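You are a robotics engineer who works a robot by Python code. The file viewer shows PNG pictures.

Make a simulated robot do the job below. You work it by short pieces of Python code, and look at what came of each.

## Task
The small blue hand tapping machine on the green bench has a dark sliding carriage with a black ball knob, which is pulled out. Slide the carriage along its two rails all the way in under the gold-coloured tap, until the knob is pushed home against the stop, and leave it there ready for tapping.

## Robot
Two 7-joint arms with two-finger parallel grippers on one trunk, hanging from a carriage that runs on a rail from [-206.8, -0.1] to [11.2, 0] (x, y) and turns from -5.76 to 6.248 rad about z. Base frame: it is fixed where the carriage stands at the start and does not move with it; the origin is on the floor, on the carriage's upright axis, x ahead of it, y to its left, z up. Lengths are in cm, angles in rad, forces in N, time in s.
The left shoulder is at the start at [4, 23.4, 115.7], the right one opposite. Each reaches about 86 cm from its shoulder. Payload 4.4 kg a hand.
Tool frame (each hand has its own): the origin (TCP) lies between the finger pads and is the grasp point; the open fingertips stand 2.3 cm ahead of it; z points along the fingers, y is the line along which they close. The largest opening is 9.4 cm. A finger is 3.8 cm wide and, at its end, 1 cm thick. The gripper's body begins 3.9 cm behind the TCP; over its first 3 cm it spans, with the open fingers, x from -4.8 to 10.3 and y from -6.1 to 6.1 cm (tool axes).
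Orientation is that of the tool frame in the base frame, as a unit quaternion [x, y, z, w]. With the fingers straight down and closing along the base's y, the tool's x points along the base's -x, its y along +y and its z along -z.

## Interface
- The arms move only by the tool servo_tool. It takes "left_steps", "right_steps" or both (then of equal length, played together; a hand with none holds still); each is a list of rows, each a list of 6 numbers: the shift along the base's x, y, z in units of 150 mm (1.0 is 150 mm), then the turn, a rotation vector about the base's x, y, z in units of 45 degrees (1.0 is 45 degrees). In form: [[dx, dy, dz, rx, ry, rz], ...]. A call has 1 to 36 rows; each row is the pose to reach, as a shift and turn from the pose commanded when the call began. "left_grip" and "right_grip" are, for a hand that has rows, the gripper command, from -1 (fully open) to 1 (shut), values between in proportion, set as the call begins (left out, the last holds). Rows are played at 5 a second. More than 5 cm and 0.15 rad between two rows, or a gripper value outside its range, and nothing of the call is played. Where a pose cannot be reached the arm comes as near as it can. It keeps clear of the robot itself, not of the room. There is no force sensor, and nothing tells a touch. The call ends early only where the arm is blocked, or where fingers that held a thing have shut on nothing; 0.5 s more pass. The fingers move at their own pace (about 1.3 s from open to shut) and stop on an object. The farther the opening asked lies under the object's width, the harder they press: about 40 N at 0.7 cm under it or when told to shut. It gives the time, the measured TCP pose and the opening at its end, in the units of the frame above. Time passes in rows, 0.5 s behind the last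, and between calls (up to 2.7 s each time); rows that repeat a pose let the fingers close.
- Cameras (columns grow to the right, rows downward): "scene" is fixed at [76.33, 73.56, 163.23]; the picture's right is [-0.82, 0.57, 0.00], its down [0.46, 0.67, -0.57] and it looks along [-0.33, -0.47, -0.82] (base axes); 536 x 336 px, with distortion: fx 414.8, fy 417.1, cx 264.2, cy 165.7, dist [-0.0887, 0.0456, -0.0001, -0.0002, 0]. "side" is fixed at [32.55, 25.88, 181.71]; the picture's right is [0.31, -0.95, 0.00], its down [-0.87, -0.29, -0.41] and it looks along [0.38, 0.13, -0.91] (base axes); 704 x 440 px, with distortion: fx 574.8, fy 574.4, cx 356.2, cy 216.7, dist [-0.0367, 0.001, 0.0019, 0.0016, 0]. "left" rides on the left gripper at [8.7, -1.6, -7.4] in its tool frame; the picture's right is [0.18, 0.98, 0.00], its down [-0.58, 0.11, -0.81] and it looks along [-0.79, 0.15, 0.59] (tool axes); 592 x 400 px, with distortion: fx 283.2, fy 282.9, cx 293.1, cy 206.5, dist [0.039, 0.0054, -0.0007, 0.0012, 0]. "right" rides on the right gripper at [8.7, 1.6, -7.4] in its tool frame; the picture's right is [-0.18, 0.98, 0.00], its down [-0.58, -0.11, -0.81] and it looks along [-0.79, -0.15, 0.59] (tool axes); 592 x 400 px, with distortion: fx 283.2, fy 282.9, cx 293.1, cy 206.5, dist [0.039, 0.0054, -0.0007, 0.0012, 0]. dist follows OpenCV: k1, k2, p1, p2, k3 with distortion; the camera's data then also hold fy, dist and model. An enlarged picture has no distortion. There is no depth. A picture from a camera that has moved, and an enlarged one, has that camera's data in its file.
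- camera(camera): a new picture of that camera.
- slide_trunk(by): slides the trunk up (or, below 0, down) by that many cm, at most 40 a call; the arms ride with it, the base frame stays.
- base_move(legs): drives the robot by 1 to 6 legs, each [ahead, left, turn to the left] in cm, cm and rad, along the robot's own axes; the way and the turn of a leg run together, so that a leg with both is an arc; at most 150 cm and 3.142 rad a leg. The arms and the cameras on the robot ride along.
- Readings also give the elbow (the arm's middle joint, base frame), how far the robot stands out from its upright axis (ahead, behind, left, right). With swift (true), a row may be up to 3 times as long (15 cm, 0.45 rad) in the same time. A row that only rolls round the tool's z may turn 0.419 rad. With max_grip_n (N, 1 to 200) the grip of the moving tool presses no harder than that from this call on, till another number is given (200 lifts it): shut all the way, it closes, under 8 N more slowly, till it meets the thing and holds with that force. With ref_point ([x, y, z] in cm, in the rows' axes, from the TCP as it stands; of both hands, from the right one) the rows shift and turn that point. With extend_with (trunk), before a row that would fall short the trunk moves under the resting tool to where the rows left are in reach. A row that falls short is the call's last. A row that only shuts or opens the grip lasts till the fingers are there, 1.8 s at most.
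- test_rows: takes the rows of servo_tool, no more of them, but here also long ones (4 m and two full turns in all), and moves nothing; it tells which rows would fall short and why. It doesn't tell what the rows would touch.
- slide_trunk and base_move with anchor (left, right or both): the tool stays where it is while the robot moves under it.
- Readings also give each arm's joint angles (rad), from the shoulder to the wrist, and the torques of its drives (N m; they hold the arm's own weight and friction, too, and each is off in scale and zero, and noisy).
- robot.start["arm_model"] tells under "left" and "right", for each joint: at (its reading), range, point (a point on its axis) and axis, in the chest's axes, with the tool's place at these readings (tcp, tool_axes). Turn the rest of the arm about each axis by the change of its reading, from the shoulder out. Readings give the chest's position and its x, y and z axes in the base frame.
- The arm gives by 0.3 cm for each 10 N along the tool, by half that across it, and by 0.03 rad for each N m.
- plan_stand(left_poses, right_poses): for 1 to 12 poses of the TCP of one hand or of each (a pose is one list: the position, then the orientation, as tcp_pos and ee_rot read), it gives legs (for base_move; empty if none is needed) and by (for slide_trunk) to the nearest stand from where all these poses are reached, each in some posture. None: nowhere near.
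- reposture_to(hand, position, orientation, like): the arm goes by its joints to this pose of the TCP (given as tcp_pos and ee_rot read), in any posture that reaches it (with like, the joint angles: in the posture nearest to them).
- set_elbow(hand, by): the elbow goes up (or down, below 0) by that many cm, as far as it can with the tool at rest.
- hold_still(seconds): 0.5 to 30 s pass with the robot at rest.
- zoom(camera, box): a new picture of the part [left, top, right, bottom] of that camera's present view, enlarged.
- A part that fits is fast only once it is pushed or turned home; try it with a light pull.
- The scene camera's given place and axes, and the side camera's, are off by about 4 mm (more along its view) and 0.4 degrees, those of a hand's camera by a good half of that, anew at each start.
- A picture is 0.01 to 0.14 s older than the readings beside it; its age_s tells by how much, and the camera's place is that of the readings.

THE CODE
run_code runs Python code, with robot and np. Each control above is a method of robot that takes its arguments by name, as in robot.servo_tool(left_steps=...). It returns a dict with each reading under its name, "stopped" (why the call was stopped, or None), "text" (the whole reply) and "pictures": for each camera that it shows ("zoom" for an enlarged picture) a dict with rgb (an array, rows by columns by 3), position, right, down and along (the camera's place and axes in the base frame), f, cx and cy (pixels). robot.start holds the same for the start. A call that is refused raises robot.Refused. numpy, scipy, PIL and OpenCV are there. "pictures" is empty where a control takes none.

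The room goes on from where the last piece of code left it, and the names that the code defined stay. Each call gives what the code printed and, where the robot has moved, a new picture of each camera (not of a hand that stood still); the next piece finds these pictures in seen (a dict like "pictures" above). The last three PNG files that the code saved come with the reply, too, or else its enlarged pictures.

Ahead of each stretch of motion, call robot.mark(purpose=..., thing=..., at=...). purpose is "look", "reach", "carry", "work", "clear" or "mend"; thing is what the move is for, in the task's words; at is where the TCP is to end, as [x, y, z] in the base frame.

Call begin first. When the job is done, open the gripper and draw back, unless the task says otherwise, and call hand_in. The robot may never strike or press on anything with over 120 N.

Request:
begin()

```text
The code runs in /workdir/runs/start0.
time_s: 0.0
left_tcp_pos: [32.39, 42.42, 121.35]
left_ee_rot: [-0.001, 1.0, 0.001, 0.0]
left_grip_width: 9.39
left_joint angles: [0.223, 2.072, 0.126, 2.096, 2.176, -1.62, 0.517]
left_joint torques: [4.03, 11.3, 7.09, -2.7, 0.12, 0.0, -0.06]
left_elbow: [3.06, 56.15, 134.49]
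right_tcp_pos: [51.29, 6.06, 116.34]
right_ee_rot: [0.0, 1.0, 0.0, -0.001]
right_grip_width: 9.4
right_joint angles: [1.618, 0.033, -1.134, 1.367, 1.527, -2.011, 1.333]
right_joint torques: [23.33, 1.61, 7.1, 1.3, 0.3, -0.02, -0.22]
right_elbow: [41.49, -21.68, 118.78]
trunk travel left (down, up): [-29.4, 47.6]
robot x, y, heading: [0.04, -0.03, -0.005]
stands out: [56.2, 9.4, 64.4, 30.4]
chest position: [-0.1, 0.02, 115.85]
chest axes: [[1.0, 0.0, 0.0], [0.0, 1.0, 0.0], [0.0, 0.0, 1.0]]
at 0 s; pictures: scene, right, left, side
```

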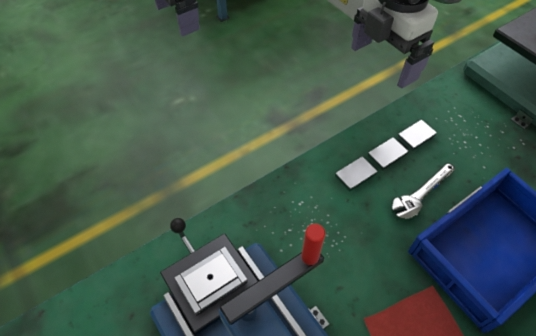

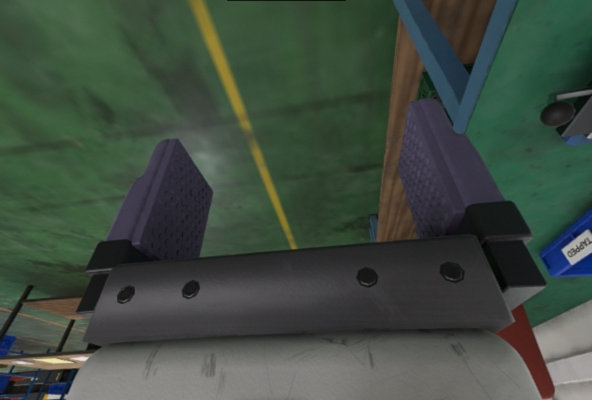

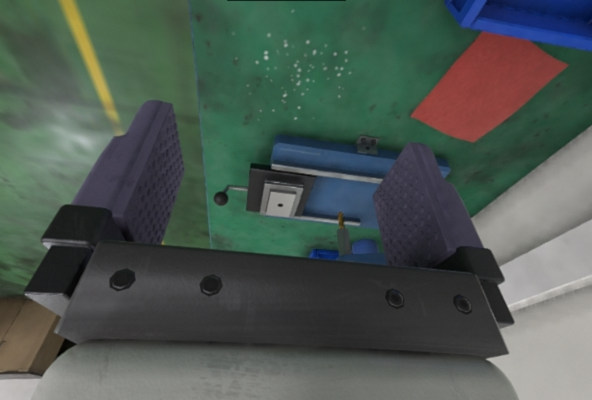

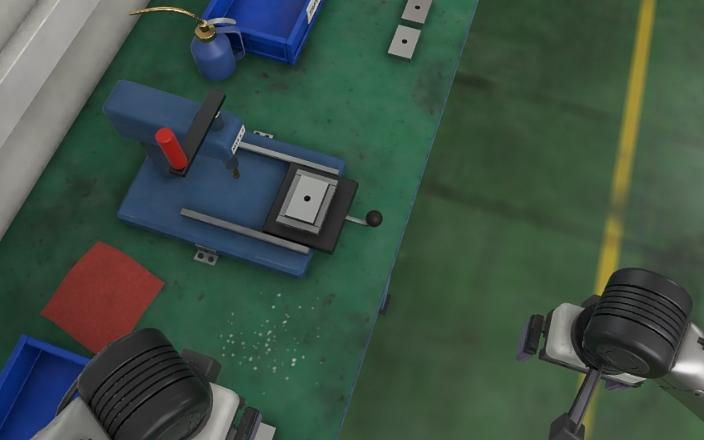

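```python
print(robot.start.keys())
for k,v in robot.start['pictures'].items():
    print(k,{a:(b if a!='rgb' else b.shape) for a,b in v.items()})
print(robot.start['arm_model'])
z1=robot.zoom(camera='side',box=[240,130,410,280])
z2=robot.zoom(camera='scene',box=[140,200,340,336])
z3=robot.zoom(camera='left',box=[190,120,400,270])
for z in (z1,z2,z3):
    print(z['text']); print({a:(b if a!='rgb' else b.shape) for a,b in z['pictures']['zoom'].items()})
```

```text
dict_keys(['stopped', 'text', 'time_s', 'left_tcp_pos', 'left_ee_rot', 'left_grip_width', 'left_joint angles', 'left_joint torques', 'left_elbow', 'right_tcp_pos', 'right_ee_rot', 'right_grip_width', 'right_joint angles', 'right_joint torques', 'right_elbow', 'trunk travel left (down, up)', 'robot x, y, heading', 'stands out', 'chest position', 'chest axes', 'pictures', 'arm_model'])
scene {'position': array([ 76.33,  73.56, 163.23]), 'right': array([-0.8238,  0.5669,  0.    ]), 'down': array([ 0.464 ,  0.6743, -0.5744]), 'along': array([-0.3256, -0.4732, -0.8186]), 'f': 414.8, 'cx': 264.2, 'cy': 165.7, 'fy': 417.1, 'dist': array([-0.0887,  0.0456, -0.0001, -0.0002,  0.    ]), 'model': 'radial', 'age_s': 0.035, 'rgb': (336, 536, 3)}
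right {'position': array([ 42.81,   7.77, 123.68]), 'right': array([ 1.844e-01,  9.829e-01, -8.000e-04]), 'down': array([ 0.5815, -0.1085,  0.8063]), 'along': array([ 0.7925, -0.1492, -0.5915]), 'f': 283.2, 'cx': 293.1, 'cy': 206.5, 'fy': 282.9, 'dist': array([ 0.039 ,  0.0054, -0.0007,  0.0012,  0.    ]), 'model': 'radial', 'age_s': 0.041, 'rgb': (400, 592, 3)}
left {'position': array([ 23.7 ,  40.69, 128.78]), 'right': array([-1.858e-01,  9.826e-01,  3.000e-04]), 'down': array([0.5808, 0.1095, 0.8067]), 'along': array([ 0.7925,  0.1501, -0.591 ]), 'f': 283.2, 'cx': 293.1, 'cy': 206.5, 'fy': 282.9, 'dist': array([ 0.039 ,  0.0054, -0.0007,  0.0012,  0.    ]), 'model': 'radial', 'age_s': 0.034, 'rgb': (400, 592, 3)}
side {'position': array([ 32.55,  25.88, 181.71]), 'right': array([ 0.3128, -0.9498,  0.    ]), 'down': array([-0.8684, -0.2859, -0.4051]), 'along': array([ 0.3848,  0.1267, -0.9143]), 'f': 574.8, 'cx': 356.2, 'cy': 216.7, 'fy': 574.4, 'dist': array([-0.0367,  0.001 ,  0.0019,  0.0016,  0.    ]), 'model': 'radial', 'age_s': 0.015, 'rgb': (440, 704, 3)}
{'left': {'at': [0.22427, 2.07153, 0.12566, 2.09684, 2.1773, -1.61967, 0.51662], 'range': [[-1.15192, 2.96706], [-0.40143, 2.56563], [-2.56563, 2.56563], [0.03491, 2.51327], [-2.86234, 2.86234], [-2.00713, 2.00713], [-3.00197, 3.00197]], 'point': [[4.0, 16.14, 0.0], [4.0, 23.44, 0.0], [2.8, 33.29, 5.26], [2.95, 56.1, 18.56], [13.19, 53.25, 20.84], [32.43, 42.35, 21.91], [32.43, 42.35, 16.41]], 'axis': [[0.0, -1.0, 0.0], [0.975, 0.0, 0.2224], [0.1068, -0.8772, -0.468], [0.3157, 0.4763, -0.8207], [-0.8689, 0.4925, -0.0485], [-0.4931, -0.87, -0.0001], [0.0002, -0.0002, 1.0]], 'slides': [False, False, False, False, False, False, False], 'tcp': [32.42, 42.35, 5.71], 'tool_axes': [[-1.0, -0.001, 0.0002], [-0.001, 1.0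, 0.0002], [-0.0002, 0.0002, -1.0]]}, 'right': {'at': [1.61809, 0.03281, -1.13377, 1.36572, 1.52646, -2.0101, 1.33326], 'range': [[-1.15192, 2.96706], [-0.40143, 2.56563], [-2.56563, 2.56563], [0.03491, 2.51327], [-2.86234, 2.86234], [-2.00713, 2.00713], [-3.00197, 3.00197]], 'point': [[4.0, -16.14, 0.0], [4.0, -23.43, 0.0], [15.22, -23.8, 0.53], [41.42, -21.83, 3.1], [46.68, -13.35, 7.4], [51.39, 6.13, 16.81], [51.39, 6.13, 11.31]], 'axis': [[0.0, -1.0, 0.0], [0.0473, 0.0, -0.9989], [0.9983, -0.0328, 0.0473], [-0.0568, -0.423, 0.9043], [0.2127, 0.8799, 0.4249], [0.972, -0.235, 0.0001], [0.0, -0.0004, -1.0]], 'slides': [False, False, False, False, False, False, False], 'tcp': [51.39, 6.12, 0.61], 'tool_axes': [[-1.0, -0.0004, 0.0], [-0.0004, 1.0, -0.0004], [0.0, -0.0004, -1.0]]}}
2.93 times; it has an f, cx and cy of its own
{'position': array([ 32.55,  25.88, 181.71]), 'right': array([ 0.3128, -0.9498,  0.    ]), 'down': array([-0.8684, -0.2859, -0.4051]), 'along': array([ 0.3848,  0.1267, -0.9143]), 'f': 1685.6, 'cx': 444.0, 'cy': 255.4, 'age_s': 0.015, 'rgb': (442, 704, 3)}
2.39 times; it has an f, cx and cy of its own
{'position': array([ 76.33,  73.56, 163.23]), 'right': array([-0.8238,  0.5669,  0.    ]), 'down': array([ 0.464 ,  0.6743, -0.5744]), 'along': array([-0.3256, -0.4732, -0.8186]), 'f': 991.9, 'cx': 327.3, 'cy': -81.9, 'age_s': 0.035, 'rgb': (332, 536, 3)}
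2.66 times; it has an f, cx and cy of its own
{'position': array([ 23.7 ,  40.69, 128.78]), 'right': array([-1.858e-01,  9.826e-01,  3.000e-04]), 'down': array([0.5808, 0.1095, 0.8067]), 'along': array([ 0.7925,  0.1501, -0.591 ]), 'f': 754.7, 'cx': 291.2, 'cy': 229.7, 'age_s': 0.034, 'rgb': (399, 592, 3)}
at 0 s; pictures: 002_zoom.png, 003_zoom.png, 004_zoom.png
```

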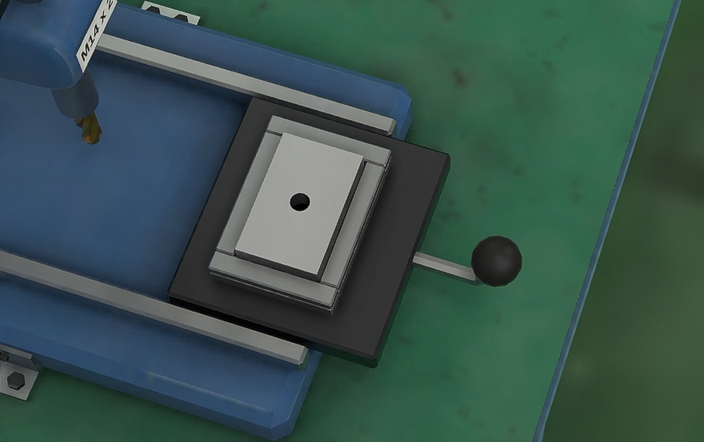

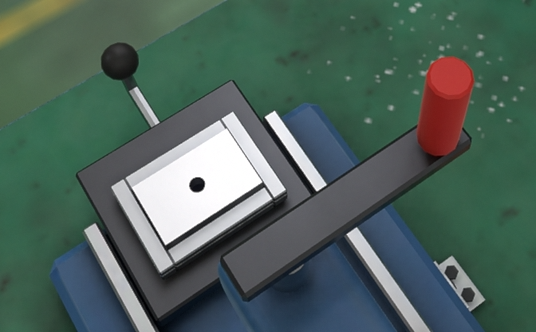

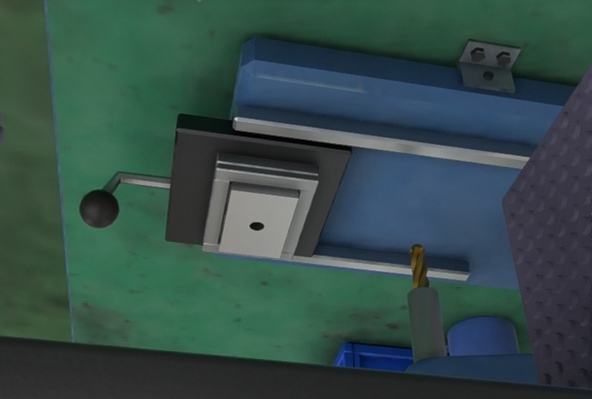

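```python
Z1,Z2,Z3=[z['pictures']['zoom'] for z in (z1,z2,z3)]
import cv2
def ray(P,u,v):
    if 'dist' in P:
        K=np.array([[P['f'],0,P['cx']],[0,P.get('fy',P['f']),P['cy']],[0,0,1]])
        x,y=cv2.undistortPoints(np.array([[[u,v]]],float),K,np.array(P['dist']))[0,0]
    else:
        x=(u-P['cx'])/P['f'];y=(v-P['cy'])/P['f']
    d=P['along']+x*P['right']+y*P['down']
    return np.array(P['position']),d/np.linalg.norm(d)
def tri(*obs):
    A=np.zeros((3,3));b=np.zeros(3);R=[ray(*o) for o in obs]
    for p,d in R:
        M=np.eye(3)-np.outer(d,d);A+=M;b+=M@p
    X=np.linalg.solve(A,b)
    return X.round(2),[round(float(np.linalg.norm(np.cross(X-p,d))),2) for p,d in R]
def proj(P,X):
    X=np.array(X,float)-P['position'];c=np.array([X@P['right'],X@P['down'],X@P['along']])
    if 'dist' in P:
        K=np.array([[P['f'],0,P['cx']],[0,P.get('fy',P['f']),P['cy']],[0,0,1]])
        return cv2.projectPoints(c[None],np.zeros(3),np.zeros(3),K,np.array(P['dist']))[0][0,0]
    return np.array([P['cx']+P['f']*c[0]/c[2],P['cy']+P['f']*c[1]/c[2]])
def onz(P,u,v,z):
    p,d=ray(P,u,v);return (p+d*(z-p[2])/d[2]).round(2)
print('knob',tri((Z1,497,261),(Z2,119.5,61),(Z3,99,209)))
print('hole',tri((Z1,299.5,202),(Z2,197,184),(Z3,257,226)))
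print('tap tip',tri((Z1,93,141),(Z3,417,245)))
print('rail near end',tri((Z1,302,353),(Z2,270,114),(Z3,235,124)))
print('rail far end',tri((Z1,392,125),(Z2,90,227)))
print('carr corner near-front',tri((Z1,378,360),(Z2,232,80),(Z3,177,127)))
print('carr corner far-front',tri((Z1,449,155),(Z2,77,175),(Z3,166,239)))
print('carr corner near-back',tri((Z1,169,295),(Z3,352,151)))
print('carr corner far-back',tri((Z1,254,97),(Z2,158,320),(Z3,313,255)))
print('rod bend',tri((Z1,476,274),(Z2,133,91),(Z3,120,178)))
print('rod at carr',tri((Z1,415,258),(Z2,154,124),(Z3,170,183)))
K=tri((Z1,497,261),(Z2,119.5,61),(Z3,99,209))[0]
for P,w in((Z1,50),(Z2,37),(Z3,38)):
    print(w/P['f']*((K-P['position'])@P['along']))
z4=robot.zoom(camera='side',box=[90,70,400,290])
z5=robot.zoom(camera='right',box=[500,70,592,160])
z6=robot.zoom(camera='side',box=[320,185,400,245])
```

```text
knob (array([69.89, 35.16, 94.17]), [0.15, 0.47, 0.32])
hole (array([69.91, 47.07, 94.13]), [0.13, 0.44, 0.33])
tap tip (array([69.75, 59.59, 94.57]), [0.07, 0.07])
rail near end (array([62.15, 44.3 , 91.23]), [0.15, 0.49, 0.37])
rail far end (array([77.75, 44.39, 90.89]), [0.34, 0.34])
carr corner near-front (array([63.09, 40.16, 91.3 ]), [0.25, 0.5, 0.26])
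carr corner far-front (array([76.75, 40.27, 91.45]), [0.18, 0.53, 0.37])
carr corner near-back (array([63.08, 52.66, 91.7 ]), [0.01, 0.01])
carr corner far-back (array([76.79, 52.9 , 91.49]), [0.24, 0.47, 0.24])
rod bend (array([69.99, 36.35, 90.97]), [0.2, 0.5, 0.37])
rod at carr (array([69.89, 40.03, 91.05]), [0.11, 0.27, 0.2])
2.8352524323682964
2.8648146184091137
2.8312458142308197
at 0 s; pictures: 005_zoom.png, 006_zoom.png, 007_zoom.png
```

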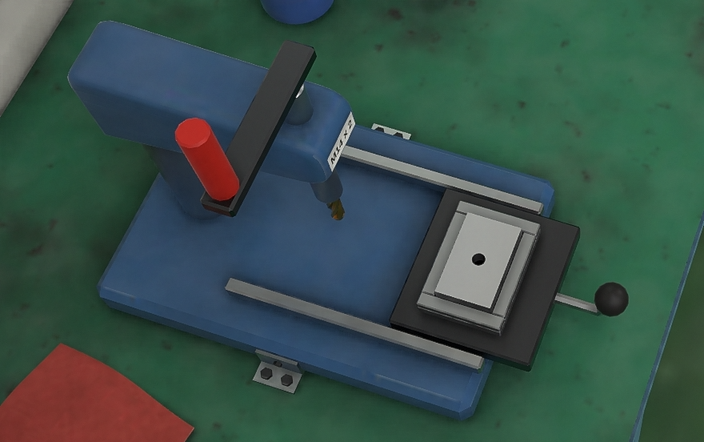

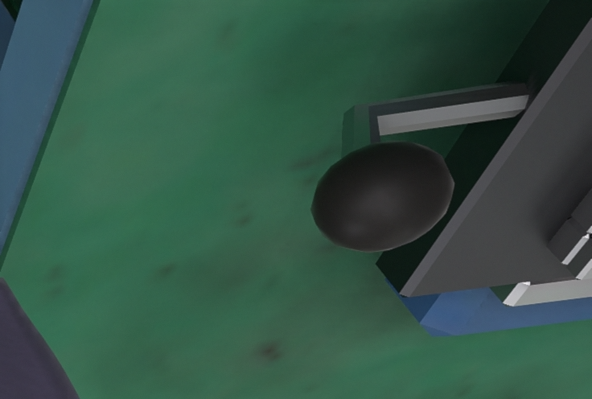

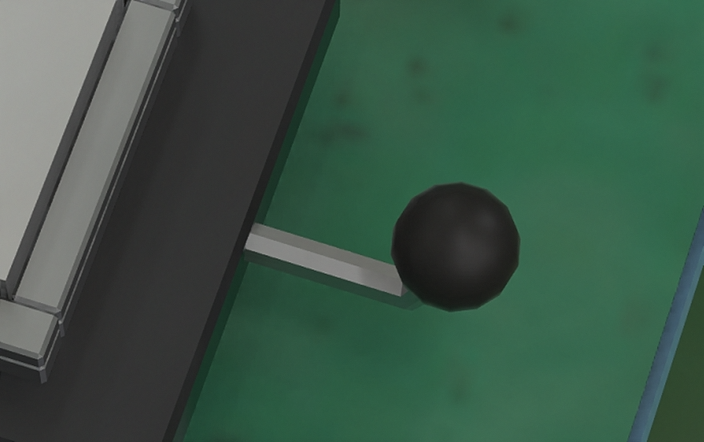

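```python
from scipy.spatial.transform import Rotation as Rot
Z4,Z5,Z6=[z['pictures']['zoom'] for z in (z4,z5,z6)]
print('knob 4 views',tri((Z6,456,246.5),(Z2,119.5,61),(Z3,99,209),(Z5,383,196)))
print('knob no scene',tri((Z6,456,246.5),(Z3,99,209),(Z5,383,196)))
print('red top',tri((Z4,192,133),(Z2,450,77)))
print('crank far end corner -y',tri((Z4,315,47),(Z2,221,257)))
print('crank far end corner +y',tri((Z4,284,41),(Z2,245,294)))
print('rail near',onz(Z4,480,361,91.2),onz(Z4,228,285,91.2))
print('rail far',onz(Z4,541,207,91.2),onz(Z4,347,152,91.2),onz(Z3,468,274,91.2))
for u,v in ((352,112),(355,124),(331,173),(327,160)):
    print('label',[onz(Z4,u,v,z) for z in (102,105,108)])
print('bench edge', tri((Z4,266,374),(Z2,468,295),(Z3,504,58)), tri((Z4,288,381),(Z2,451,272),(Z3,478,54)))
print('base corner',tri((Z4,470,404),(Z2,308,106),(Z3,252,62)))
st=robot.start
p0=np.array(st['left_tcp_pos']);R0=Rot.from_quat(st['left_ee_rot'])
def toolR(tx,ty):
    Rz=Rot.from_euler('z',90,degrees=True)*Rot.from_quat([0,1,0,0])
    return Rot.from_euler('y',-tx,degrees=True)*Rot.from_euler('x',ty,degrees=True)*Rz
def row(p,R,pb,Rb):
    return list((np.array(p)-pb)/15)+list((R*Rb.inv()).as_rotvec()/(np.pi/4))
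for tx,ty in ((0,25),(10,20),(15,20)):
    R=toolR(tx,ty);print(tx,ty,R.as_matrix().T.round(2))
    zt=R.as_matrix()[:,2]
    G=K-0.5*zt
    r=robot.test_rows(left_steps=[row(G-8*zt,R,p0,R0),row(G,R,p0,R0),row(G+[0,7,0],R,p0,R0),row(G+[0,14,0],R,p0,R0)])
    print(r['text'])
```

```text
knob 4 views (array([70.05, 35.04, 93.91]), [0.09, 0.55, 0.34, 0.32])
knob no scene (array([70.22, 34.91, 93.93]), [0.21, 0.19, 0.19])
red top (array([ 60.5 ,  60.04, 121.98]), [0.23, 0.23])
crank far end corner -y (array([ 72.84,  58.91, 115.02]), [0.34, 0.34])
crank far end corner +y (array([ 72.7 ,  61.11, 115.07]), [0.21, 0.21])
rail near [62.32 44.24 91.2 ] [62.08 67.57 91.2 ]
rail far [77.92 44.12 91.2 ] [77.76 62.95 91.2 ] [77.84 67.43 91.2 ]
label [array([ 76.02,  59.62, 102.  ]), array([ 74.38,  58.35, 105.  ]), array([ 72.75,  57.08, 108.  ])]
label [array([ 75.03,  58.94, 102.  ]), array([ 73.43,  57.69, 105.  ]), array([ 71.83,  56.45, 108.  ])]
label [array([ 70.15,  58.98, 102.  ]), array([ 68.74,  57.74, 105.  ]), array([ 67.32,  56.49, 108.  ])]
label [array([ 71.16,  59.77, 102.  ]), array([ 69.71,  58.49, 105.  ]), array([ 68.26,  57.22, 108.  ])]
bench edge (array([56.82, 63.03, 86.27]), [0.13, 0.47, 0.36]) (array([56.82, 60.97, 86.26]), [0.2, 0.48, 0.32])
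base corner (array([58.84, 44.55, 88.59]), [0.5, 0.47, 0.04])
0 25 [[-0.   -0.91 -0.42]
 [-1.    0.    0.  ]
 [ 0.    0.42 -0.91]]
left hand would fall short: row 1, 2, 3, 4 (row 1: joint 1, 2 at its end (1 is at the shoulder); short by 6.9 cm and 0.244 rad; another posture of the arm reaches the last pose; with extend_with the robot looks for a place from which the rows are in reach)
10 20 [[ 0.06 -0.94 -0.34]
 [-0.98  0.   -0.17]
 [ 0.16  0.34 -0.93]]
left hand would fall short: row 1, 2, 3, 4 (row 1: joint 1, 2 at its end (1 is at the shoulder); short by 3.0 cm and 0.105 rad; another posture of the arm reaches the last pose; with extend_with the robot looks for a place from which the rows are in reach)
15 20 [[ 0.09 -0.94 -0.33]
 [-0.97  0.   -0.26]
 [ 0.24  0.34 -0.91]]
left hand would fall short: row 1, 2, 3, 4 (row 1: joint 1, 2 at its end (1 is at the shoulder); short by 1.6 cm and 0.07 rad; another posture of the arm reaches the last pose; with extend_with the robot looks for a place from which the rows are in reach)
at 0 s; pictures: scene, side
```

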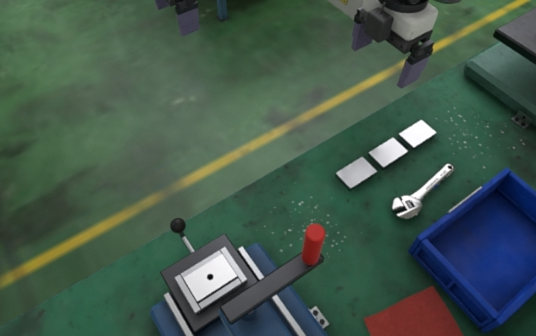

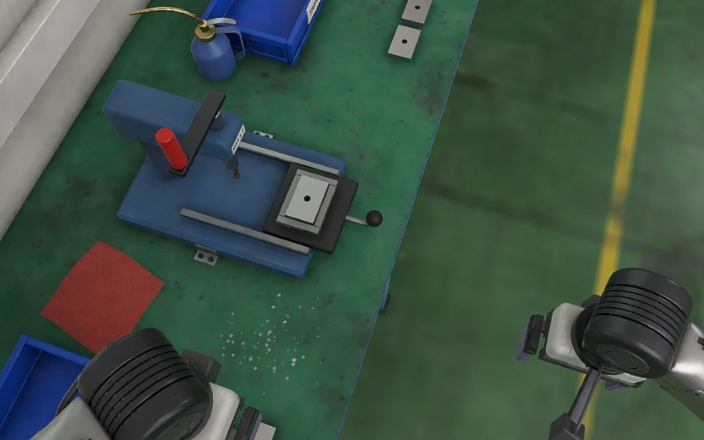

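```python
from scipy.optimize import least_squares
AM=st['arm_model']['left']
def fk(q,chest=np.array(st['chest position'])):
    T=np.eye(4);pts=[]
    for i in range(7):
        p=np.array(AM['point'][i]);a=np.array(AM['axis'][i]);a=a/np.linalg.norm(a)
        pts.append(T[:3,:3]@p+T[:3,3]+chest)
        Rm=Rot.from_rotvec(a*(q[i]-AM['at'][i])).as_matrix()
        Ti=np.eye(4);Ti[:3,:3]=Rm;Ti[:3,3]=p-Rm@p
        T=T@Ti
    return T[:3,:3]@np.array(AM['tcp'])+T[:3,3]+chest, Rot.from_matrix(T[:3,:3]@np.array(AM['tool_axes']).T),np.array(pts)
lo,hi=np.array(AM['range']).T
def ik(p,R,q0,chest=np.array(st['chest position']),w=0.05):
    def f(q):
        pp,RR,_=fk(q,chest);return np.r_[pp-p,20*(RR*R.inv()).as_rotvec(),w*(q-q0)]
    s=least_squares(f,np.clip(q0,lo+.01,hi-.01),bounds=(lo,hi));return s.x,np.linalg.norm(s.fun[:6])
K=np.array([70.05,35.05,94.0])
q0=np.array(st['left_joint angles'])
for tx,ty in ((15,15),(20,15),(25,15),(30,15),(25,5)):
    R=toolR(tx,ty);zt=R.as_matrix()[:,2];G=K-0.5*zt
    ps=[G-8*zt,G,G+[0,7,0],G+[0,14,0]]
    print(tx,ty,robot.test_rows(left_steps=[row(p,R,p0,R0) for p in ps])['text'])
    for p in (ps[0],ps[1],ps[3]):
        q,e=ik(p,R,q0);print('  A',q.round(2),round(e,2),fk(q)[2][3].round(0))
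        q,e=ik(p,R,np.array([1.6,.6,1.4,1,1.5,-1.5,1.5]));print('  B',q.round(2),round(e,2),fk(q)[2][3].round(0))
R=toolR(0,20);zt=R.as_matrix()[:,2];G=K-0.5*zt
print(robot.plan_stand(left_poses=[list(p)+list(R.as_quat()) for p in [G-8*zt,G,G+[0,14,0]]])['text'])
```

```text
15 15 left hand would fall short: row 1, 2, 3, 4 (row 1: joint 1, 2 at its end (1 is at the shoulder); short by 0.7 cm and 0.017 rad; another posture of the arm reaches the last pose; with extend_with the robot looks for a place from which the rows are in reach)
  A [-1.15  2.57  0.83  1.31  1.67 -1.12  2.27] 0.8 [ 35.  42. 127.]
  B [ 1.04  0.31 -0.33  1.27  0.21 -1.98  1.68] 0.0 [ 36.  34. 100.]
  A [-1.15  2.57  0.62  1.35  1.7  -0.83  2.29] 4.07 [ 35.  42. 127.]
  B [ 0.97  0.28 -0.26  1.12  0.12 -1.79  1.62] 0.0 [35. 33. 98.]
  A [-1.15  2.57  0.34  1.1   2.09 -0.71  1.86] 2.59 [ 34.  43. 126.]
  B [ 1.03  0.41 -0.12  0.9   0.12 -1.63  1.38] 0.0 [ 35.  38. 101.]
20 15 left hand would fall short: row 2, 3, 4 (row 2: joint 1, 2 at its end (1 is at the shoulder); short by 6.1 cm and 0.0 rad; another posture of the arm reaches the last pose; with extend_with the robot looks for a place from which the rows are in reach)
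  A [-1.13  2.57  0.78  1.37  1.61 -1.05  2.37] 0.0 [ 34.  42. 128.]
  B [ 0.98  0.33 -0.31  1.37  0.2  -1.95  1.71] 0.0 [35. 35. 98.]
  A [-1.15  2.57  0.61  1.37  1.61 -0.78  2.39] 3.36 [ 35.  42. 127.]
  B [ 0.92  0.28 -0.23  1.2   0.1  -1.74  1.64] 0.0 [35. 33. 96.]
  A [-1.15  2.57  0.33  1.12  2.04 -0.63  1.93] 1.78 [ 34.  43. 126.]
  B [ 0.97  0.42 -0.08  0.99  0.13 -1.59  1.4 ] 0.0 [34. 38. 99.]
25 15 left hand would fall short: row 2, 3, 4 (row 2: joint 1, 2 at its end (1 is at the shoulder); short by 3.9 cm and 0.0 rad; another posture of the arm reaches the last pose; with extend_with the robot looks for a place from which the rows are in reach)
  A [-1.07  2.57  0.69  1.47  1.54 -0.94  2.5 ] 0.0 [ 34.  42. 129.]
  B [ 0.92  0.34 -0.28  1.47  0.17 -1.9   1.73] 0.0 [34. 35. 97.]
  A [-1.15  2.57  0.6   1.4   1.51 -0.73  2.51] 2.73 [ 35.  42. 127.]
  B [ 0.87  0.28 -0.2   1.27  0.07 -1.68  1.65] 0.0 [34. 33. 95.]
  A [ 1.03  0.68 -0.63  1.07  0.61 -1.42  1.72] 0.0 [ 31.  46. 102.]
  B [ 0.92  0.41 -0.04  1.07  0.13 -1.54  1.41] 0.0 [33. 38. 98.]
30 15 left hand would fall short: row 2, 3 (row 2: joint 1, 2 at its end (1 is at the shoulder); short by 2.7 cm and 0.0 rad; another posture of the arm reaches the last pose; with extend_with the robot looks for a place from which the rows are in reach)
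  A [-1.03  2.57  0.62  1.55  1.42 -0.85  2.66] 0.0 [ 33.  42. 130.]
  B [ 0.86  0.34 -0.25  1.55  0.14 -1.85  1.74] 0.0 [33. 35. 95.]
  A [-1.15  2.57  0.58  1.43  1.38 -0.69  2.64] 2.2 [ 35.  42. 127.]
  B [ 0.83  0.26 -0.16  1.33  0.04 -1.62  1.65] 0.0 [33. 33. 94.]
  A [ 0.97  0.69 -0.58  1.14  0.57 -1.36  1.75] 0.0 [ 30.  46. 101.]
  B [ 0.87  0.4   0.01  1.14  0.12 -1.48  1.42] 0.0 [32. 38. 96.]
25 5 left hand would fall short: row 2, 3, 4 (row 2: joint 1, 2 at its end (1 is at the shoulder); short by 2.0 cm and 0.0 rad; another posture of the arm reaches the last pose; with extend_with the robot looks for a place from which the rows are in reach)
  A [-0.99  2.57  0.52  1.45  1.83 -0.7   2.28] 0.0 [ 32.  43. 131.]
  B [ 0.91  0.35 -0.17  1.45  0.31 -1.88  1.67] 0.0 [34. 36. 97.]
  A [-1.15  2.57  0.56  1.35  1.77 -0.6   2.28] 1.71 [ 34.  42. 127.]
  B [ 0.87  0.27 -0.11  1.26  0.21 -1.67  1.58] 0.0 [34. 33. 95.]
  A [ 1.04  0.7  -0.61  1.02  0.8  -1.38  1.62] 0.0 [ 31.  46. 103.]
  B [ 0.94  0.42  0.03  1.02  0.26 -1.55  1.33] 0.0 [33. 39. 98.]
legs: [[10.92, 0.0, 0.0], [0.0, 0.0, -0.262]]
by: 0.0
at 0 s; pictures: scene, side
```

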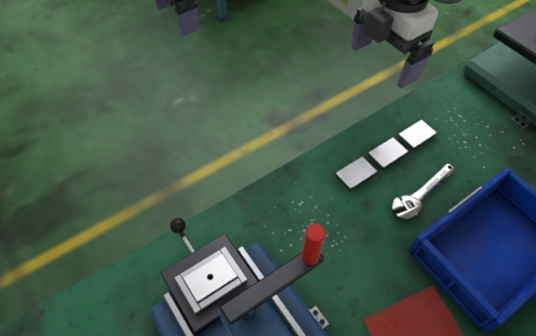

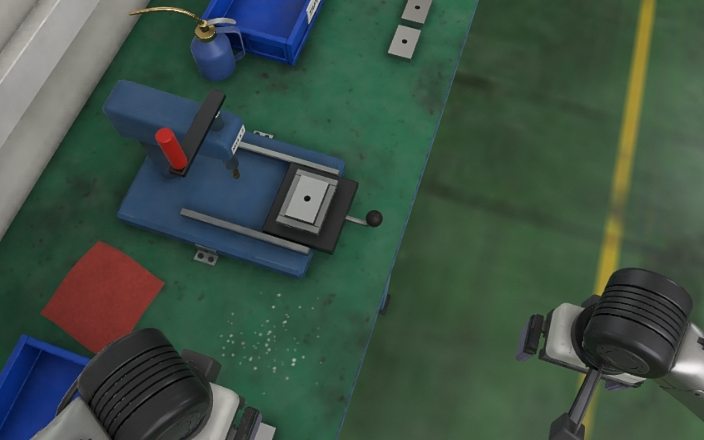

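```python
R=toolR(15,15);zt=R.as_matrix()[:,2];G=K-0.5*zt;PRE=G-8*zt
def ik_e(p,R,ez,qi):
    def f(q):
        pp,RR,pts=fk(q);return np.r_[pp-p,20*(RR*R.inv()).as_rotvec(),0.2*(pts[3][2]-ez)]
    s=least_squares(f,qi,bounds=(lo,hi));return s.x,np.linalg.norm(s.fun)
print(PRE,G)
for ez in (104,110,116,122):
    q,e=ik_e(PRE,R,ez,np.array([1.3,.55,-1,1.27,.9,-1.7,2.0]))
    print('ez',ez,q.round(2),round(e,3))
    for s in np.linspace(0,1,9):
        pp,RR,pts=fk(q0+(q-q0)*s)
        d=(PRE-p0)/np.linalg.norm(PRE-p0)
        print('   ',pp.round(1),'dev',round(np.linalg.norm(np.cross(pp-p0,d)),1),'elbow',pts[3].round(0),'wrist',pts[5].round(0),'z',RR.as_matrix()[:,2].round(2))
    for p in (G,G+[0,7,0],G+[0,14,0]):
        q,e=ik(p,R,q);print('   ->',q.round(2),round(e,2),fk(q)[2][3].round(0),fk(q)[2][5].round(0))
```

```text
[ 67.925       32.85003812 101.93060797] [69.925      34.92059048 94.46650635]
ez 104 [ 1.14  0.49 -0.68  1.27  0.57 -1.9   1.91] 0.0
    [ 32.3  42.4 121.6] dev 0.2 elbow [  3.  56. 134.] wrist [ 32.  42. 138.] z [-0.  0. -1.]
    [ 35.1  48.4 119.5] dev 6.6 elbow [  3.  59. 128.] wrist [ 33.  49. 136.] z [ 0.12 -0.03 -0.99]
    [ 38.3  53.  115.8] dev 12.2 elbow [  5.  61. 121.] wrist [ 35.  54. 132.] z [ 0.2  -0.05 -0.98]
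    [ 42.3  55.4 111.2] dev 16.3 elbow [  9.  61. 114.] wrist [ 38.  56. 127.] z [ 0.24 -0.06 -0.97]
    [ 47.2  55.3 106.5] dev 18.1 elbow [ 14.  59. 109.] wrist [ 43.  56. 122.] z [ 0.25 -0.05 -0.97]
    [ 52.7  52.6 102.6] dev 17.4 elbow [ 19.  56. 105.] wrist [ 49.  53. 118.] z [ 0.23 -0.02 -0.97]
    [ 58.4  47.7 100.3] dev 14.0 elbow [ 25.  52. 103.] wrist [ 55.  47. 116.] z [ 0.22  0.04 -0.97]
    [ 63.7  40.9 100. ] dev 8.1 elbow [ 31.  46. 103.] wrist [ 60.  39. 116.] z [ 0.22  0.13 -0.97]
    [ 67.9  32.9 101.9] dev 0.0 elbow [ 36.  39. 104.] wrist [ 64.  29. 117.] z [ 0.25  0.26 -0.93]
   -> [ 1.08  0.48 -0.7   1.12  0.54 -1.7   1.87] 0.0 [ 35.  39. 102.] [ 66.  31. 110.]
   -> [ 1.09  0.56 -0.67  1.04  0.57 -1.63  1.75] 0.0 [ 34.  42. 103.] [ 66.  38. 110.]
   -> [ 1.12  0.61 -0.65  0.9   0.6  -1.54  1.61] 0.0 [ 34.  43. 104.] [ 66.  45. 110.]
ez 110 [ 1.34  0.63 -1.11  1.27  0.93 -1.73  2.1 ] 0.0
    [ 32.3  42.4 121.6] dev 0.2 elbow [  3.  56. 134.] wrist [ 32.  42. 138.] z [-0.  0. -1.]
    [ 34.7  48.2 118.9] dev 6.5 elbow [  3.  59. 128.] wrist [ 33.  49. 135.] z [ 0.1  -0.07 -0.99]
    [ 37.7  52.3 114.7] dev 11.9 elbow [  4.  61. 121.] wrist [ 35.  54. 131.] z [ 0.16 -0.12 -0.98]
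    [ 41.6  54.1 109.7] dev 15.6 elbow [  8.  61. 116.] wrist [ 39.  57. 125.] z [ 0.18 -0.15 -0.97]
    [ 46.6  53.3 104.9] dev 17.1 elbow [ 13.  60. 111.] wrist [ 44.  56. 121.] z [ 0.18 -0.15 -0.97]
    [ 52.2  50.2 101.2] dev 16.1 elbow [ 19.  57. 108.] wrist [ 50.  52. 117.] z [ 0.16 -0.12 -0.98]
    [57.9 45.3 99.2] dev 12.7 elbow [ 25.  53. 107.] wrist [ 55.  46. 115.] z [ 0.16 -0.04 -0.99]
    [63.3 39.4 99.5] dev 7.2 elbow [ 30.  49. 108.] wrist [ 60.  38. 115.] z [ 0.18  0.09 -0.98]
    [ 67.9  32.9 101.9] dev 0.0 elbow [ 35.  43. 110.] wrist [ 64.  29. 117.] z [ 0.25  0.26 -0.93]
   -> [ 1.26  0.6  -1.14  1.12  0.88 -1.56  2.04] 0.0 [ 35.  42. 107.] [ 66.  31. 110.]
   -> [ 1.26  0.67 -1.13  1.04  0.91 -1.49  1.9 ] 0.0 [ 34.  45. 108.] [ 66.  38. 110.]
   -> [ 1.28  0.71 -1.11  0.9   0.94 -1.42  1.74] 0.0 [ 33.  46. 108.] [ 66.  45. 110.]
ez 116 [ 1.57  0.67 -1.54  1.27  1.2  -1.54  2.2 ] 0.0
    [ 32.3  42.4 121.6] dev 0.2 elbow [  3.  56. 134.] wrist [ 32.  42. 138.] z [-0.  0. -1.]
    [ 34.4  48.1 118.3] dev 6.5 elbow [  2.  59. 128.] wrist [ 33.  50. 134.] z [ 0.09 -0.11 -0.99]
    [ 37.4  51.7 113.4] dev 11.9 elbow [  4.  61. 121.] wrist [ 35.  55. 129.] z [ 0.14 -0.19 -0.97]
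    [ 41.5  52.6 107.9] dev 15.2 elbow [  8.  61. 116.] wrist [ 39.  57. 123.] z [ 0.15 -0.25 -0.96]
    [ 46.7  50.9 102.9] dev 16.1 elbow [ 13.  60. 112.] wrist [ 44.  55. 118.] z [ 0.14 -0.26 -0.96]
    [52.3 47.1 99.4] dev 14.7 elbow [ 19.  57. 110.] wrist [ 50.  51. 115.] z [ 0.12 -0.22 -0.97]
    [57.9 42.3 97.9] dev 11.3 elbow [ 25.  54. 110.] wrist [ 56.  44. 114.] z [ 0.11 -0.12 -0.99]
    [63.1 37.3 98.6] dev 6.4 elbow [ 31.  49. 112.] wrist [ 61.  37. 115.] z [ 0.15  0.05 -0.99]
    [ 67.9  32.9 101.9] dev 0.0 elbow [ 35.  44. 116.] wrist [ 64.  29. 117.] z [ 0.25  0.26 -0.93]
   -> [ 1.47  0.63 -1.56  1.12  1.16 -1.39  2.14] 0.0 [ 36.  43. 113.] [ 66.  31. 110.]
   -> [ 1.46  0.71 -1.55  1.04  1.18 -1.34  2.  ] 0.0 [ 34.  45. 113.] [ 66.  38. 110.]
   -> [ 1.45  0.75 -1.54  0.9   1.22 -1.28  1.82] 0.0 [ 33.  47. 113.] [ 66.  45. 110.]
ez 122 [ 1.8   0.64 -1.96  1.27  1.45 -1.33  2.25] 0.0
    [ 32.3  42.4 121.6] dev 0.2 elbow [  3.  56. 134.] wrist [ 32.  42. 138.] z [-0.  0. -1.]
    [ 34.3  48.  117.5] dev 6.7 elbow [  2.  59. 128.] wrist [ 33.  51. 133.] z [ 0.08 -0.16 -0.98]
    [ 37.5  50.8 111.8] dev 11.8 elbow [  4.  61. 121.] wrist [ 35.  55. 127.] z [ 0.12 -0.28 -0.95]
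    [ 42.   50.4 105.7] dev 14.6 elbow [  8.  61. 115.] wrist [ 40.  56. 121.] z [ 0.13 -0.36 -0.92]
    [ 47.3  47.3 100.6] dev 15.0 elbow [ 14.  60. 112.] wrist [ 46.  53. 115.] z [ 0.1  -0.38 -0.92]
    [52.9 42.7 97.2] dev 13.4 elbow [ 20.  57. 111.] wrist [ 52.  48. 112.] z [ 0.07 -0.33 -0.94]
    [58.1 37.9 96. ] dev 10.6 elbow [ 27.  53. 113.] wrist [ 57.  41. 112.] z [ 0.07 -0.2  -0.98]
    [63.1 34.5 97.3] dev 6.5 elbow [ 32.  49. 116.] wrist [ 61.  34. 113.] z [ 0.12  0.   -0.99]
    [ 67.9  32.9 101.9] dev 0.0 elbow [ 35.  43. 122.] wrist [ 64.  29. 117.] z [ 0.25  0.26 -0.93]
   -> [ 1.67  0.6  -1.98  1.12  1.43 -1.21  2.19] 0.0 [ 36.  42. 118.] [ 66.  31. 110.]
   -> [ 1.66  0.68 -1.97  1.04  1.45 -1.17  2.04] 0.0 [ 35.  45. 117.] [ 66.  38. 110.]
   -> [ 1.63  0.72 -1.95  0.9   1.5  -1.13  1.85] 0.0 [ 34.  46. 116.] [ 66.  45. 110.]
at 0 s; pictures: none, as the robot has not moved
```

```python
PRE=G-11.5*zt
q,e=ik_e(PRE,R,117,np.array([1.5,.65,-1.4,1.27,1.1,-1.6,2.1]))
print(PRE,q.round(2),e)
H=np.array([59,59.5,117.])
mind=1e9;minz=1e9
for s in np.linspace(0,1,41):
    pp,RR,pts=fk(q0+(q-q0)*s)
    minz=min(minz,pp[2]);mind=min(mind,min(np.linalg.norm(pp+(pts[5]-pp)*t-H) for t in np.linspace(0,1,8)))
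print(mind,minz)
if mind>10 and minz>101:
    robot.mark(purpose='reach',thing='black ball knob of the carriage',at=[float(v) for v in G.round(1)])
    r=robot.reposture_to(hand='left',position=[float(v) for v in PRE],orientation=[float(v) for v in R.as_quat()],like=[float(v) for v in q])
    print(r['text'])
```

```text
[ 67.05        31.94417146 105.19615242] [ 1.6   0.68 -1.49  1.31  1.2  -1.62  2.21] 2.0930151599763272e-14
12.960855288946451 100.39215932576681
at 0 s; pictures: none, as the robot has not moved
```

```python
q,e=ik_e(PRE,R,113,np.array([1.5,.65,-1.4,1.27,1.1,-1.6,2.1]))
print(PRE,q.round(2),e)
mind=1e9;minz=1e9
for s in np.linspace(0,1,41):
    pp,RR,pts=fk(q0+(q-q0)*s)
    minz=min(minz,pp[2]);mind=min(mind,min(np.linalg.norm(pp+(pts[5]-pp)*t-H) for t in np.linspace(0,1,8)))
print(mind,minz)
if mind>10 and minz>101:
    robot.mark(purpose='reach',thing='black ball knob of the carriage',at=[float(v) for v in G.round(1)])
    r=robot.reposture_to(hand='left',position=[float(v) for v in PRE],orientation=[float(v) for v in R.as_quat()],like=[float(v) for v in q])
    print(r['text'])
```

```text
[ 67.05        31.94417146 105.19615242] [ 1.45  0.65 -1.21  1.31  1.03 -1.75  2.15] 1.8620722490184913e-13
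12.71170994113523 101.19518276568397
time_s: 3.7
left_tcp_pos: [67.12, 31.96, 105.21]
left_ee_rot: [0.708, -0.682, -0.001, -0.183]
left_grip_width: 9.39
left_joint angles: [1.422, 0.641, -1.164, 1.312, 0.995, -1.775, 2.136]
left_joint torques: [16.03, 1.27, 8.4, 1.76, -0.39, 0.23, -0.05]
left_elbow: [35.73, 43.51, 112.15]
right_tcp_pos: [51.28, 6.07, 116.34]
right_ee_rot: [0.0, 1.0, 0.0, -0.001]
right_grip_width: 9.4
right_joint angles: [1.621, 0.031, -1.133, 1.363, 1.529, -2.012, 1.332]
right_joint torques: [22.69, 0.86, 5.99, 0.87, 0.16, 0.0, -0.13]
right_elbow: [41.49, -21.68, 118.78]
trunk travel left (down, up): [-29.4, 47.6]
robot x, y, heading: [0.04, -0.03, -0.005]
stands out: [73.3, 9.4, 51.6, 30.4]
chest position: [0.0, 0.04, 115.5]
chest axes: [[1.0, 0.0, -0.0001], [0.0, 1.0, 0.0001], [0.0001, -0.0001, 1.0]]
at 4 s; pictures: scene, left, side
```

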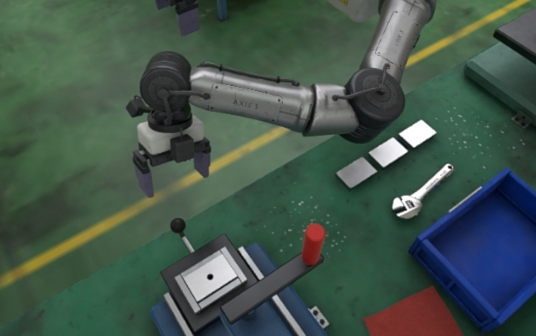

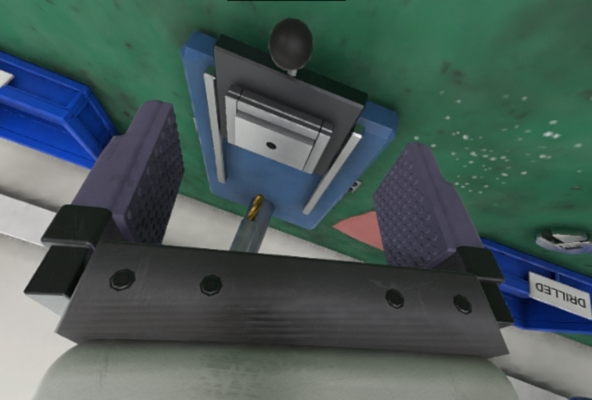

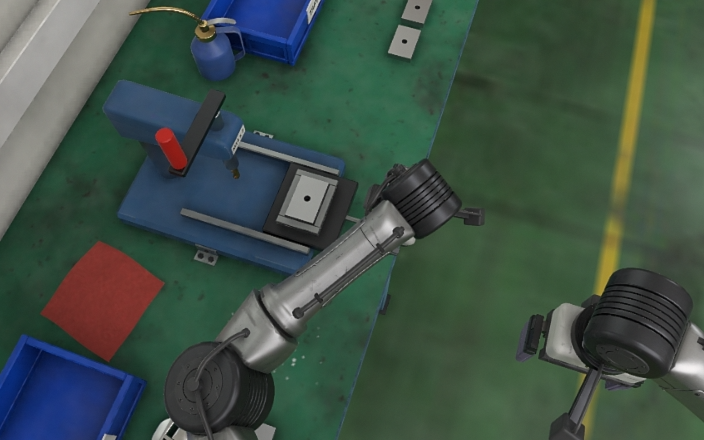

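```python
L1=seen['left']
print(proj(L1,K),proj(L1,[69.9,47.07,94.1]),proj(L1,[69.75,59.6,94.6]))
Z7=robot.zoom(camera='left',box=[230,5,350,95])['pictures']['zoom']
Z8=robot.zoom(camera='left',box=[170,30,400,240])['pictures']['zoom']
Z9=robot.zoom(camera='scene',box=[110,130,260,260])['pictures']['zoom']
print(proj(Z7,K))
```

```text
[293.62753735  46.40715615] [273.92355395 148.61018399] [263.73104788 198.3108489 ]
[312.21193142 180.99992403]
at 4 s; pictures: 021_zoom.png, 022_zoom.png, 023_zoom.png
```

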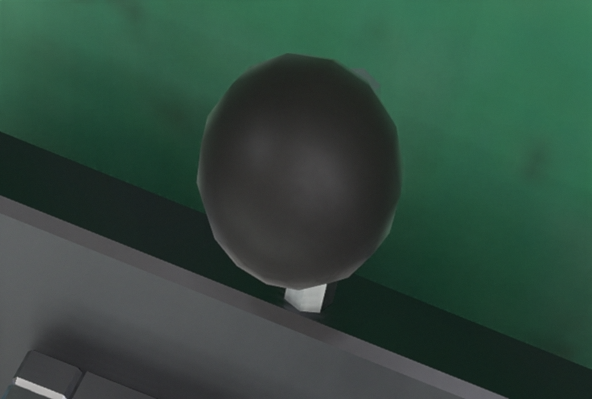

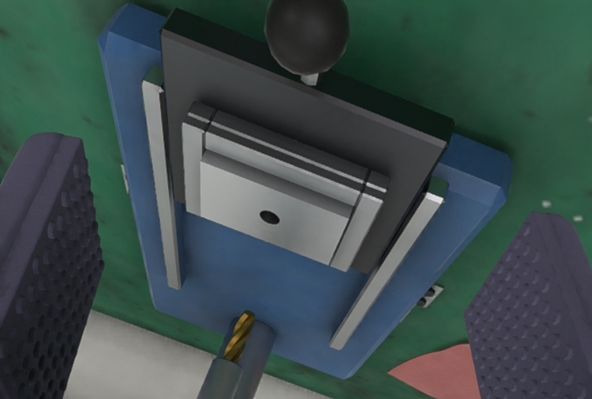

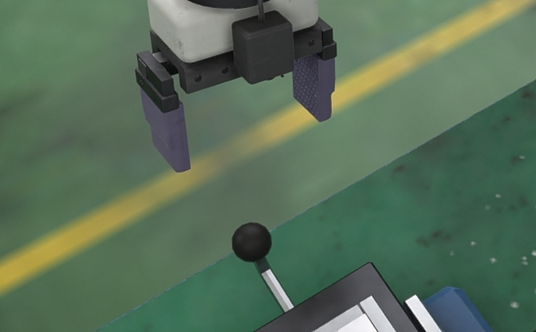

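```python
obs={
'knob':[('side',Z6,456,246.5),('scene',Z2,119.5,61),('left',Z3,99,209),('right',Z5,383,196),('left',Z7,299.5,175)],
'hole':[('side',Z1,299.5,202),('scene',Z2,197,184),('left',Z3,257,226),('left',Z8,269.5,217)],
'tap':[('side',Z1,93,140),('left',Z3,417,246),('left',Z8,249,314)],
'rn0':[('side',Z1,302,353),('scene',Z2,270,114),('left',Z3,235,126),('left',Z8,434,197)],
'rf0':[('side',Z1,392,124),('scene',Z2,90,227),('left',Z8,152,84)],
'rn1':[('side',Z4,228,284),('left',Z8,336,347)],
'rf1':[('left',Z3,468,275),('left',Z8,174,288)],
'cnf':[('side',Z1,378,360),('scene',Z2,232,80),('left',Z3,177,127),('left',Z8,447,143)],
'cff':[('side',Z1,449,155),('scene',Z2,77,175),('left',Z3,166,239),('left',Z8,162,29)],
'cnb':[('side',Z1,169,295),('left',Z3,352,151)],
'cfb':[('side',Z1,254,97),('scene',Z2,158,320),('left',Z3,313,255)],
}
cams=['side','scene','left','right'];sig={'side':(.4,.007),'scene':(.4,.007),'left':(.2,.004),'right':(.2,.004)}
def pj(P,X,c):
    X=np.array(X)-P['position'];v=np.array([X@P['right'],X@P['down'],X@P['along']])
    v=Rot.from_rotvec(c[3:]).apply(v-c[:3])
    return np.array([P['cx']+P['f']*v[0]/v[2],P['cy']+P['f']*v[1]/v[2]])
def ba(obs):
    names=list(obs)
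    x0=np.r_[np.zeros(24),np.concatenate([tri(*[o[1:] for o in obs[n]])[0] for n in names])]
    def f(x):
        res=[]
        for i,c in enumerate(cams):
            res+=list(x[6*i:6*i+3]/sig[c][0])+list(x[6*i+3:6*i+6]/sig[c][1])
        for j,n in enumerate(names):
            for c,P,u,v in obs[n]:
                i=cams.index(c);res+=list((pj(P,x[24+3*j:27+3*j],x[6*i:6*i+6])-[u,v])/max(1.5,P['f']*0.001))
        return res
    s=least_squares(f,x0)
    return {n:s.x[24+3*j:27+3*j] for j,n in enumerate(names)},{c:s.x[6*i:6*i+6] for i,c in enumerate(cams)},s.cost
PT,CC,cost=ba(obs)
print(cost)
for n in PT:print(n,PT[n].round(2))
for c in CC:print(c,CC[c].round(3))
print('stroke',(PT['tap']-PT['hole']).round(2),(PT['rn1']-PT['rn0']).round(2),(PT['rf1']-PT['rf0']).round(2))
```

```text
8.628870639413062
knob [70.25 35.   93.77]
hole [70.26 46.97 93.69]
tap [70.22 59.88 93.97]
rn0 [62.46 44.16 90.8 ]
rf0 [78.15 44.13 90.59]
rn1 [62.37 67.73 90.81]
rf1 [78.06 67.76 90.83]
cnf [63.37 40.06 91.02]
cff [77.12 40.12 90.97]
cnb [63.37 52.86 91.02]
cfb [77.16 52.82 91.04]
side [ 0.084 -0.11   0.031  0.001  0.    -0.003]
scene [-0.234 -0.005 -0.135 -0.     0.006 -0.002]
left [ 0.037 -0.09  -0.03  -0.003 -0.002  0.   ]
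right [ 0.057  0.011 -0.048 -0.    -0.001 -0.   ]
stroke [-0.04 12.91  0.28] [-9.000e-02  2.357e+01  1.000e-02] [-0.09 23.63  0.23]
at 4 s; pictures: none, as the robot has not moved
```

```python
K=PT['knob'].copy();G=K-0.6*zt
def ease(n):
    t=np.arange(1,n+1)/n;return t*t*(3-2*t)
cmd=PRE.copy()
rows=[list((G-cmd)*s/15)+[0,0,0] for s in ease(8)]
print(robot.test_rows(left_steps=[rows[-1],list((G+[0,13.8,0]-cmd)/15)+[0,0,0]])['text'])
robot.mark(purpose='reach',thing='black ball knob of the carriage',at=[float(v) for v in G.round(1)])
r=robot.servo_tool(left_steps=rows,left_grip=-0.1)
cmd=G.copy()
print(G);print(r['text'])
Za=robot.zoom(camera='left',box=[190,70,410,260])['pictures']['zoom']
print(pj(Za,K,CC['left']))
```

```text
every row is in reach
[70.10334859 34.84327422 94.32950526]
time_s: 5.7
left_tcp_pos: [70.42, 34.88, 94.39]
left_ee_rot: [0.708, -0.682, -0.001, -0.183]
left_grip_width: 5.13
left_joint angles: [1.295, 0.597, -1.206, 1.101, 0.923, -1.531, 2.051]
left_joint torques: [16.57, 2.27, 7.64, 1.81, -0.43, 0.28, -0.03]
left_elbow: [36.01, 42.1, 107.89]
right_tcp_pos: [51.3, 6.06, 116.34]
right_ee_rot: [0.0, 1.0, 0.0, -0.001]
right_grip_width: 9.4
right_joint angles: [1.62, 0.033, -1.133, 1.365, 1.527, -2.011, 1.333]
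right_joint torques: [23.25, 0.33, 7.93, 0.56, 0.08, 0.08, -0.18]
right_elbow: [41.49, -21.68, 118.78]
left joints allow a turn about the tool's z of: [5.061, -1.047]
trunk travel left (down, up): [-29.4, 47.6]
robot x, y, heading: [0.04, -0.03, -0.005]
stands out: [74.5, 9.4, 49.9, 30.4]
chest position: [0.07, 0.05, 115.62]
chest axes: [[1.0, 0.0, 0.0001], [0.0, 1.0, 0.0], [-0.0001, 0.0, 1.0]]
[286.795236   234.94204654]
at 6 s; pictures: scene, left, side, 026_zoom.png
```

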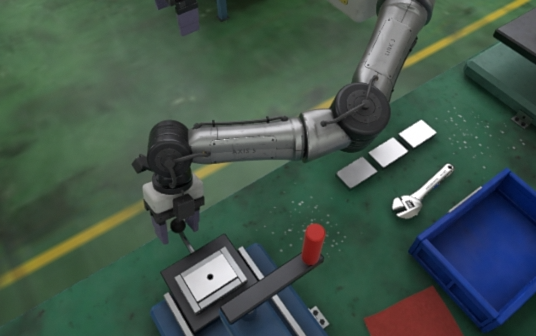

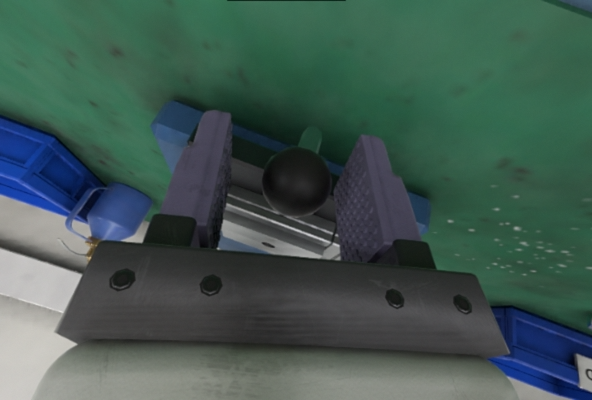

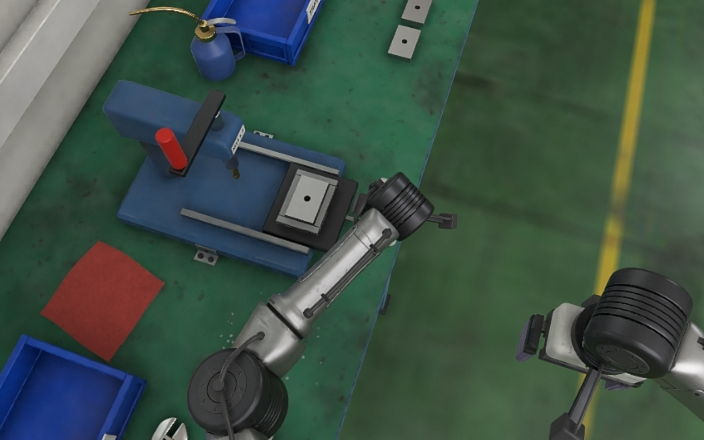

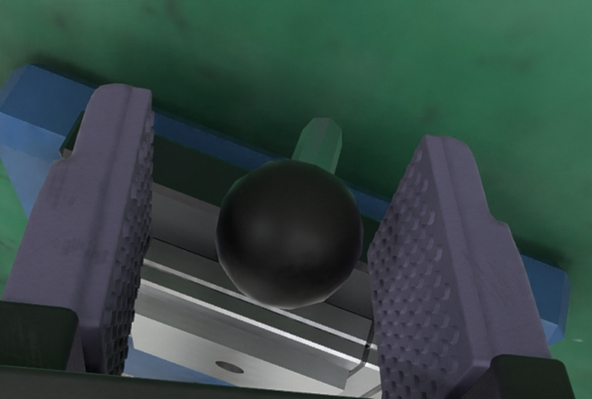

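```python
c=robot.camera(camera='left');print(c['text'])
print(Za['position'],seen['left']['position'],r['pictures'].keys())
Rm=Rot.from_quat(r['left_ee_rot']);tp=np.array(r['left_tcp_pos'])
print(tp+Rm.apply([8.7,-1.6,-7.4]))
obs['knob'].append(('left',Za,290,234))
PT,CC,cost=ba(obs);print(cost,PT['knob'],PT['tap']-PT['hole'])
print('knob in tool',Rm.inv().apply(PT['knob']-tp))
for y in (-2.565,2.565):
    print([pj(Za,tp+Rm.apply([x,y,2.3]),CC['left']).round(0) for x in (1.9,-1.9)])
```

```text
taken
[70.61 24.51 99.45] [70.61 24.51 99.45] dict_keys([])
[70.73487641 24.55683277 99.52255017]
9.437060016000276 [70.24920836 35.01980535 93.73292418] [-0.03818475 12.91506221  0.29397524]
knob in tool [0.01809422 0.33403853 0.60708716]
[array([154.,  79.]), array([151., 218.])]
[array([418., 121.]), array([362., 244.])]
at 6 s; pictures: none, as the robot has not moved
```

```python
G2=cmd+np.array([-0.15,0,0])
robot.mark(purpose='reach',thing='black ball knob of the carriage',at=[float(v) for v in G2.round(1)])
r=robot.servo_tool(left_steps=[list((G2-cmd)/15)+[0,0,0]]*3,left_grip=1,max_grip_n=30)
cmd=G2.copy();rg=r
print(r['text'])
Zb=robot.zoom(camera='left',box=[190,70,410,260])['pictures']['zoom'];print(Zb['position'])
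```

```text
time_s: 6.7
left_tcp_pos: [69.99, 34.91, 94.17]
left_ee_rot: [0.707, -0.683, -0.001, -0.183]
left_grip_width: 2.95
left_joint angles: [1.292, 0.604, -1.204, 1.117, 0.923, -1.536, 2.058]
left_joint torques: [16.66, 1.93, 7.64, 1.91, -0.4, 0.3, -0.1]
left_elbow: [35.47, 42.27, 107.83]
right_tcp_pos: [51.25, 6.07, 116.32]
right_ee_rot: [0.0, 1.0, 0.0, -0.001]
right_grip_width: 9.4
right_joint angles: [1.62, 0.031, -1.133, 1.365, 1.527, -2.011, 1.333]
right_joint torques: [23.15, -0.34, 6.98, 1.48, 0.15, -0.06, -0.19]
right_elbow: [41.49, -21.68, 118.78]
left joints allow a turn about the tool's z of: [5.061, -1.047]
trunk travel left (down, up): [-29.4, 47.6]
robot x, y, heading: [0.04, -0.03, -0.005]
stands out: [73.9, 9.4, 50.1, 30.4]
chest position: [0.02, 0.05, 115.62]
chest axes: [[1.0, 0.0001, -0.0004], [-0.0001, 1.0, 0.0], [0.0004, 0.0, 1.0]]
[70.35 24.64 99.4 ]
at 7 s; pictures: scene, left, side, 030_zoom.png
```

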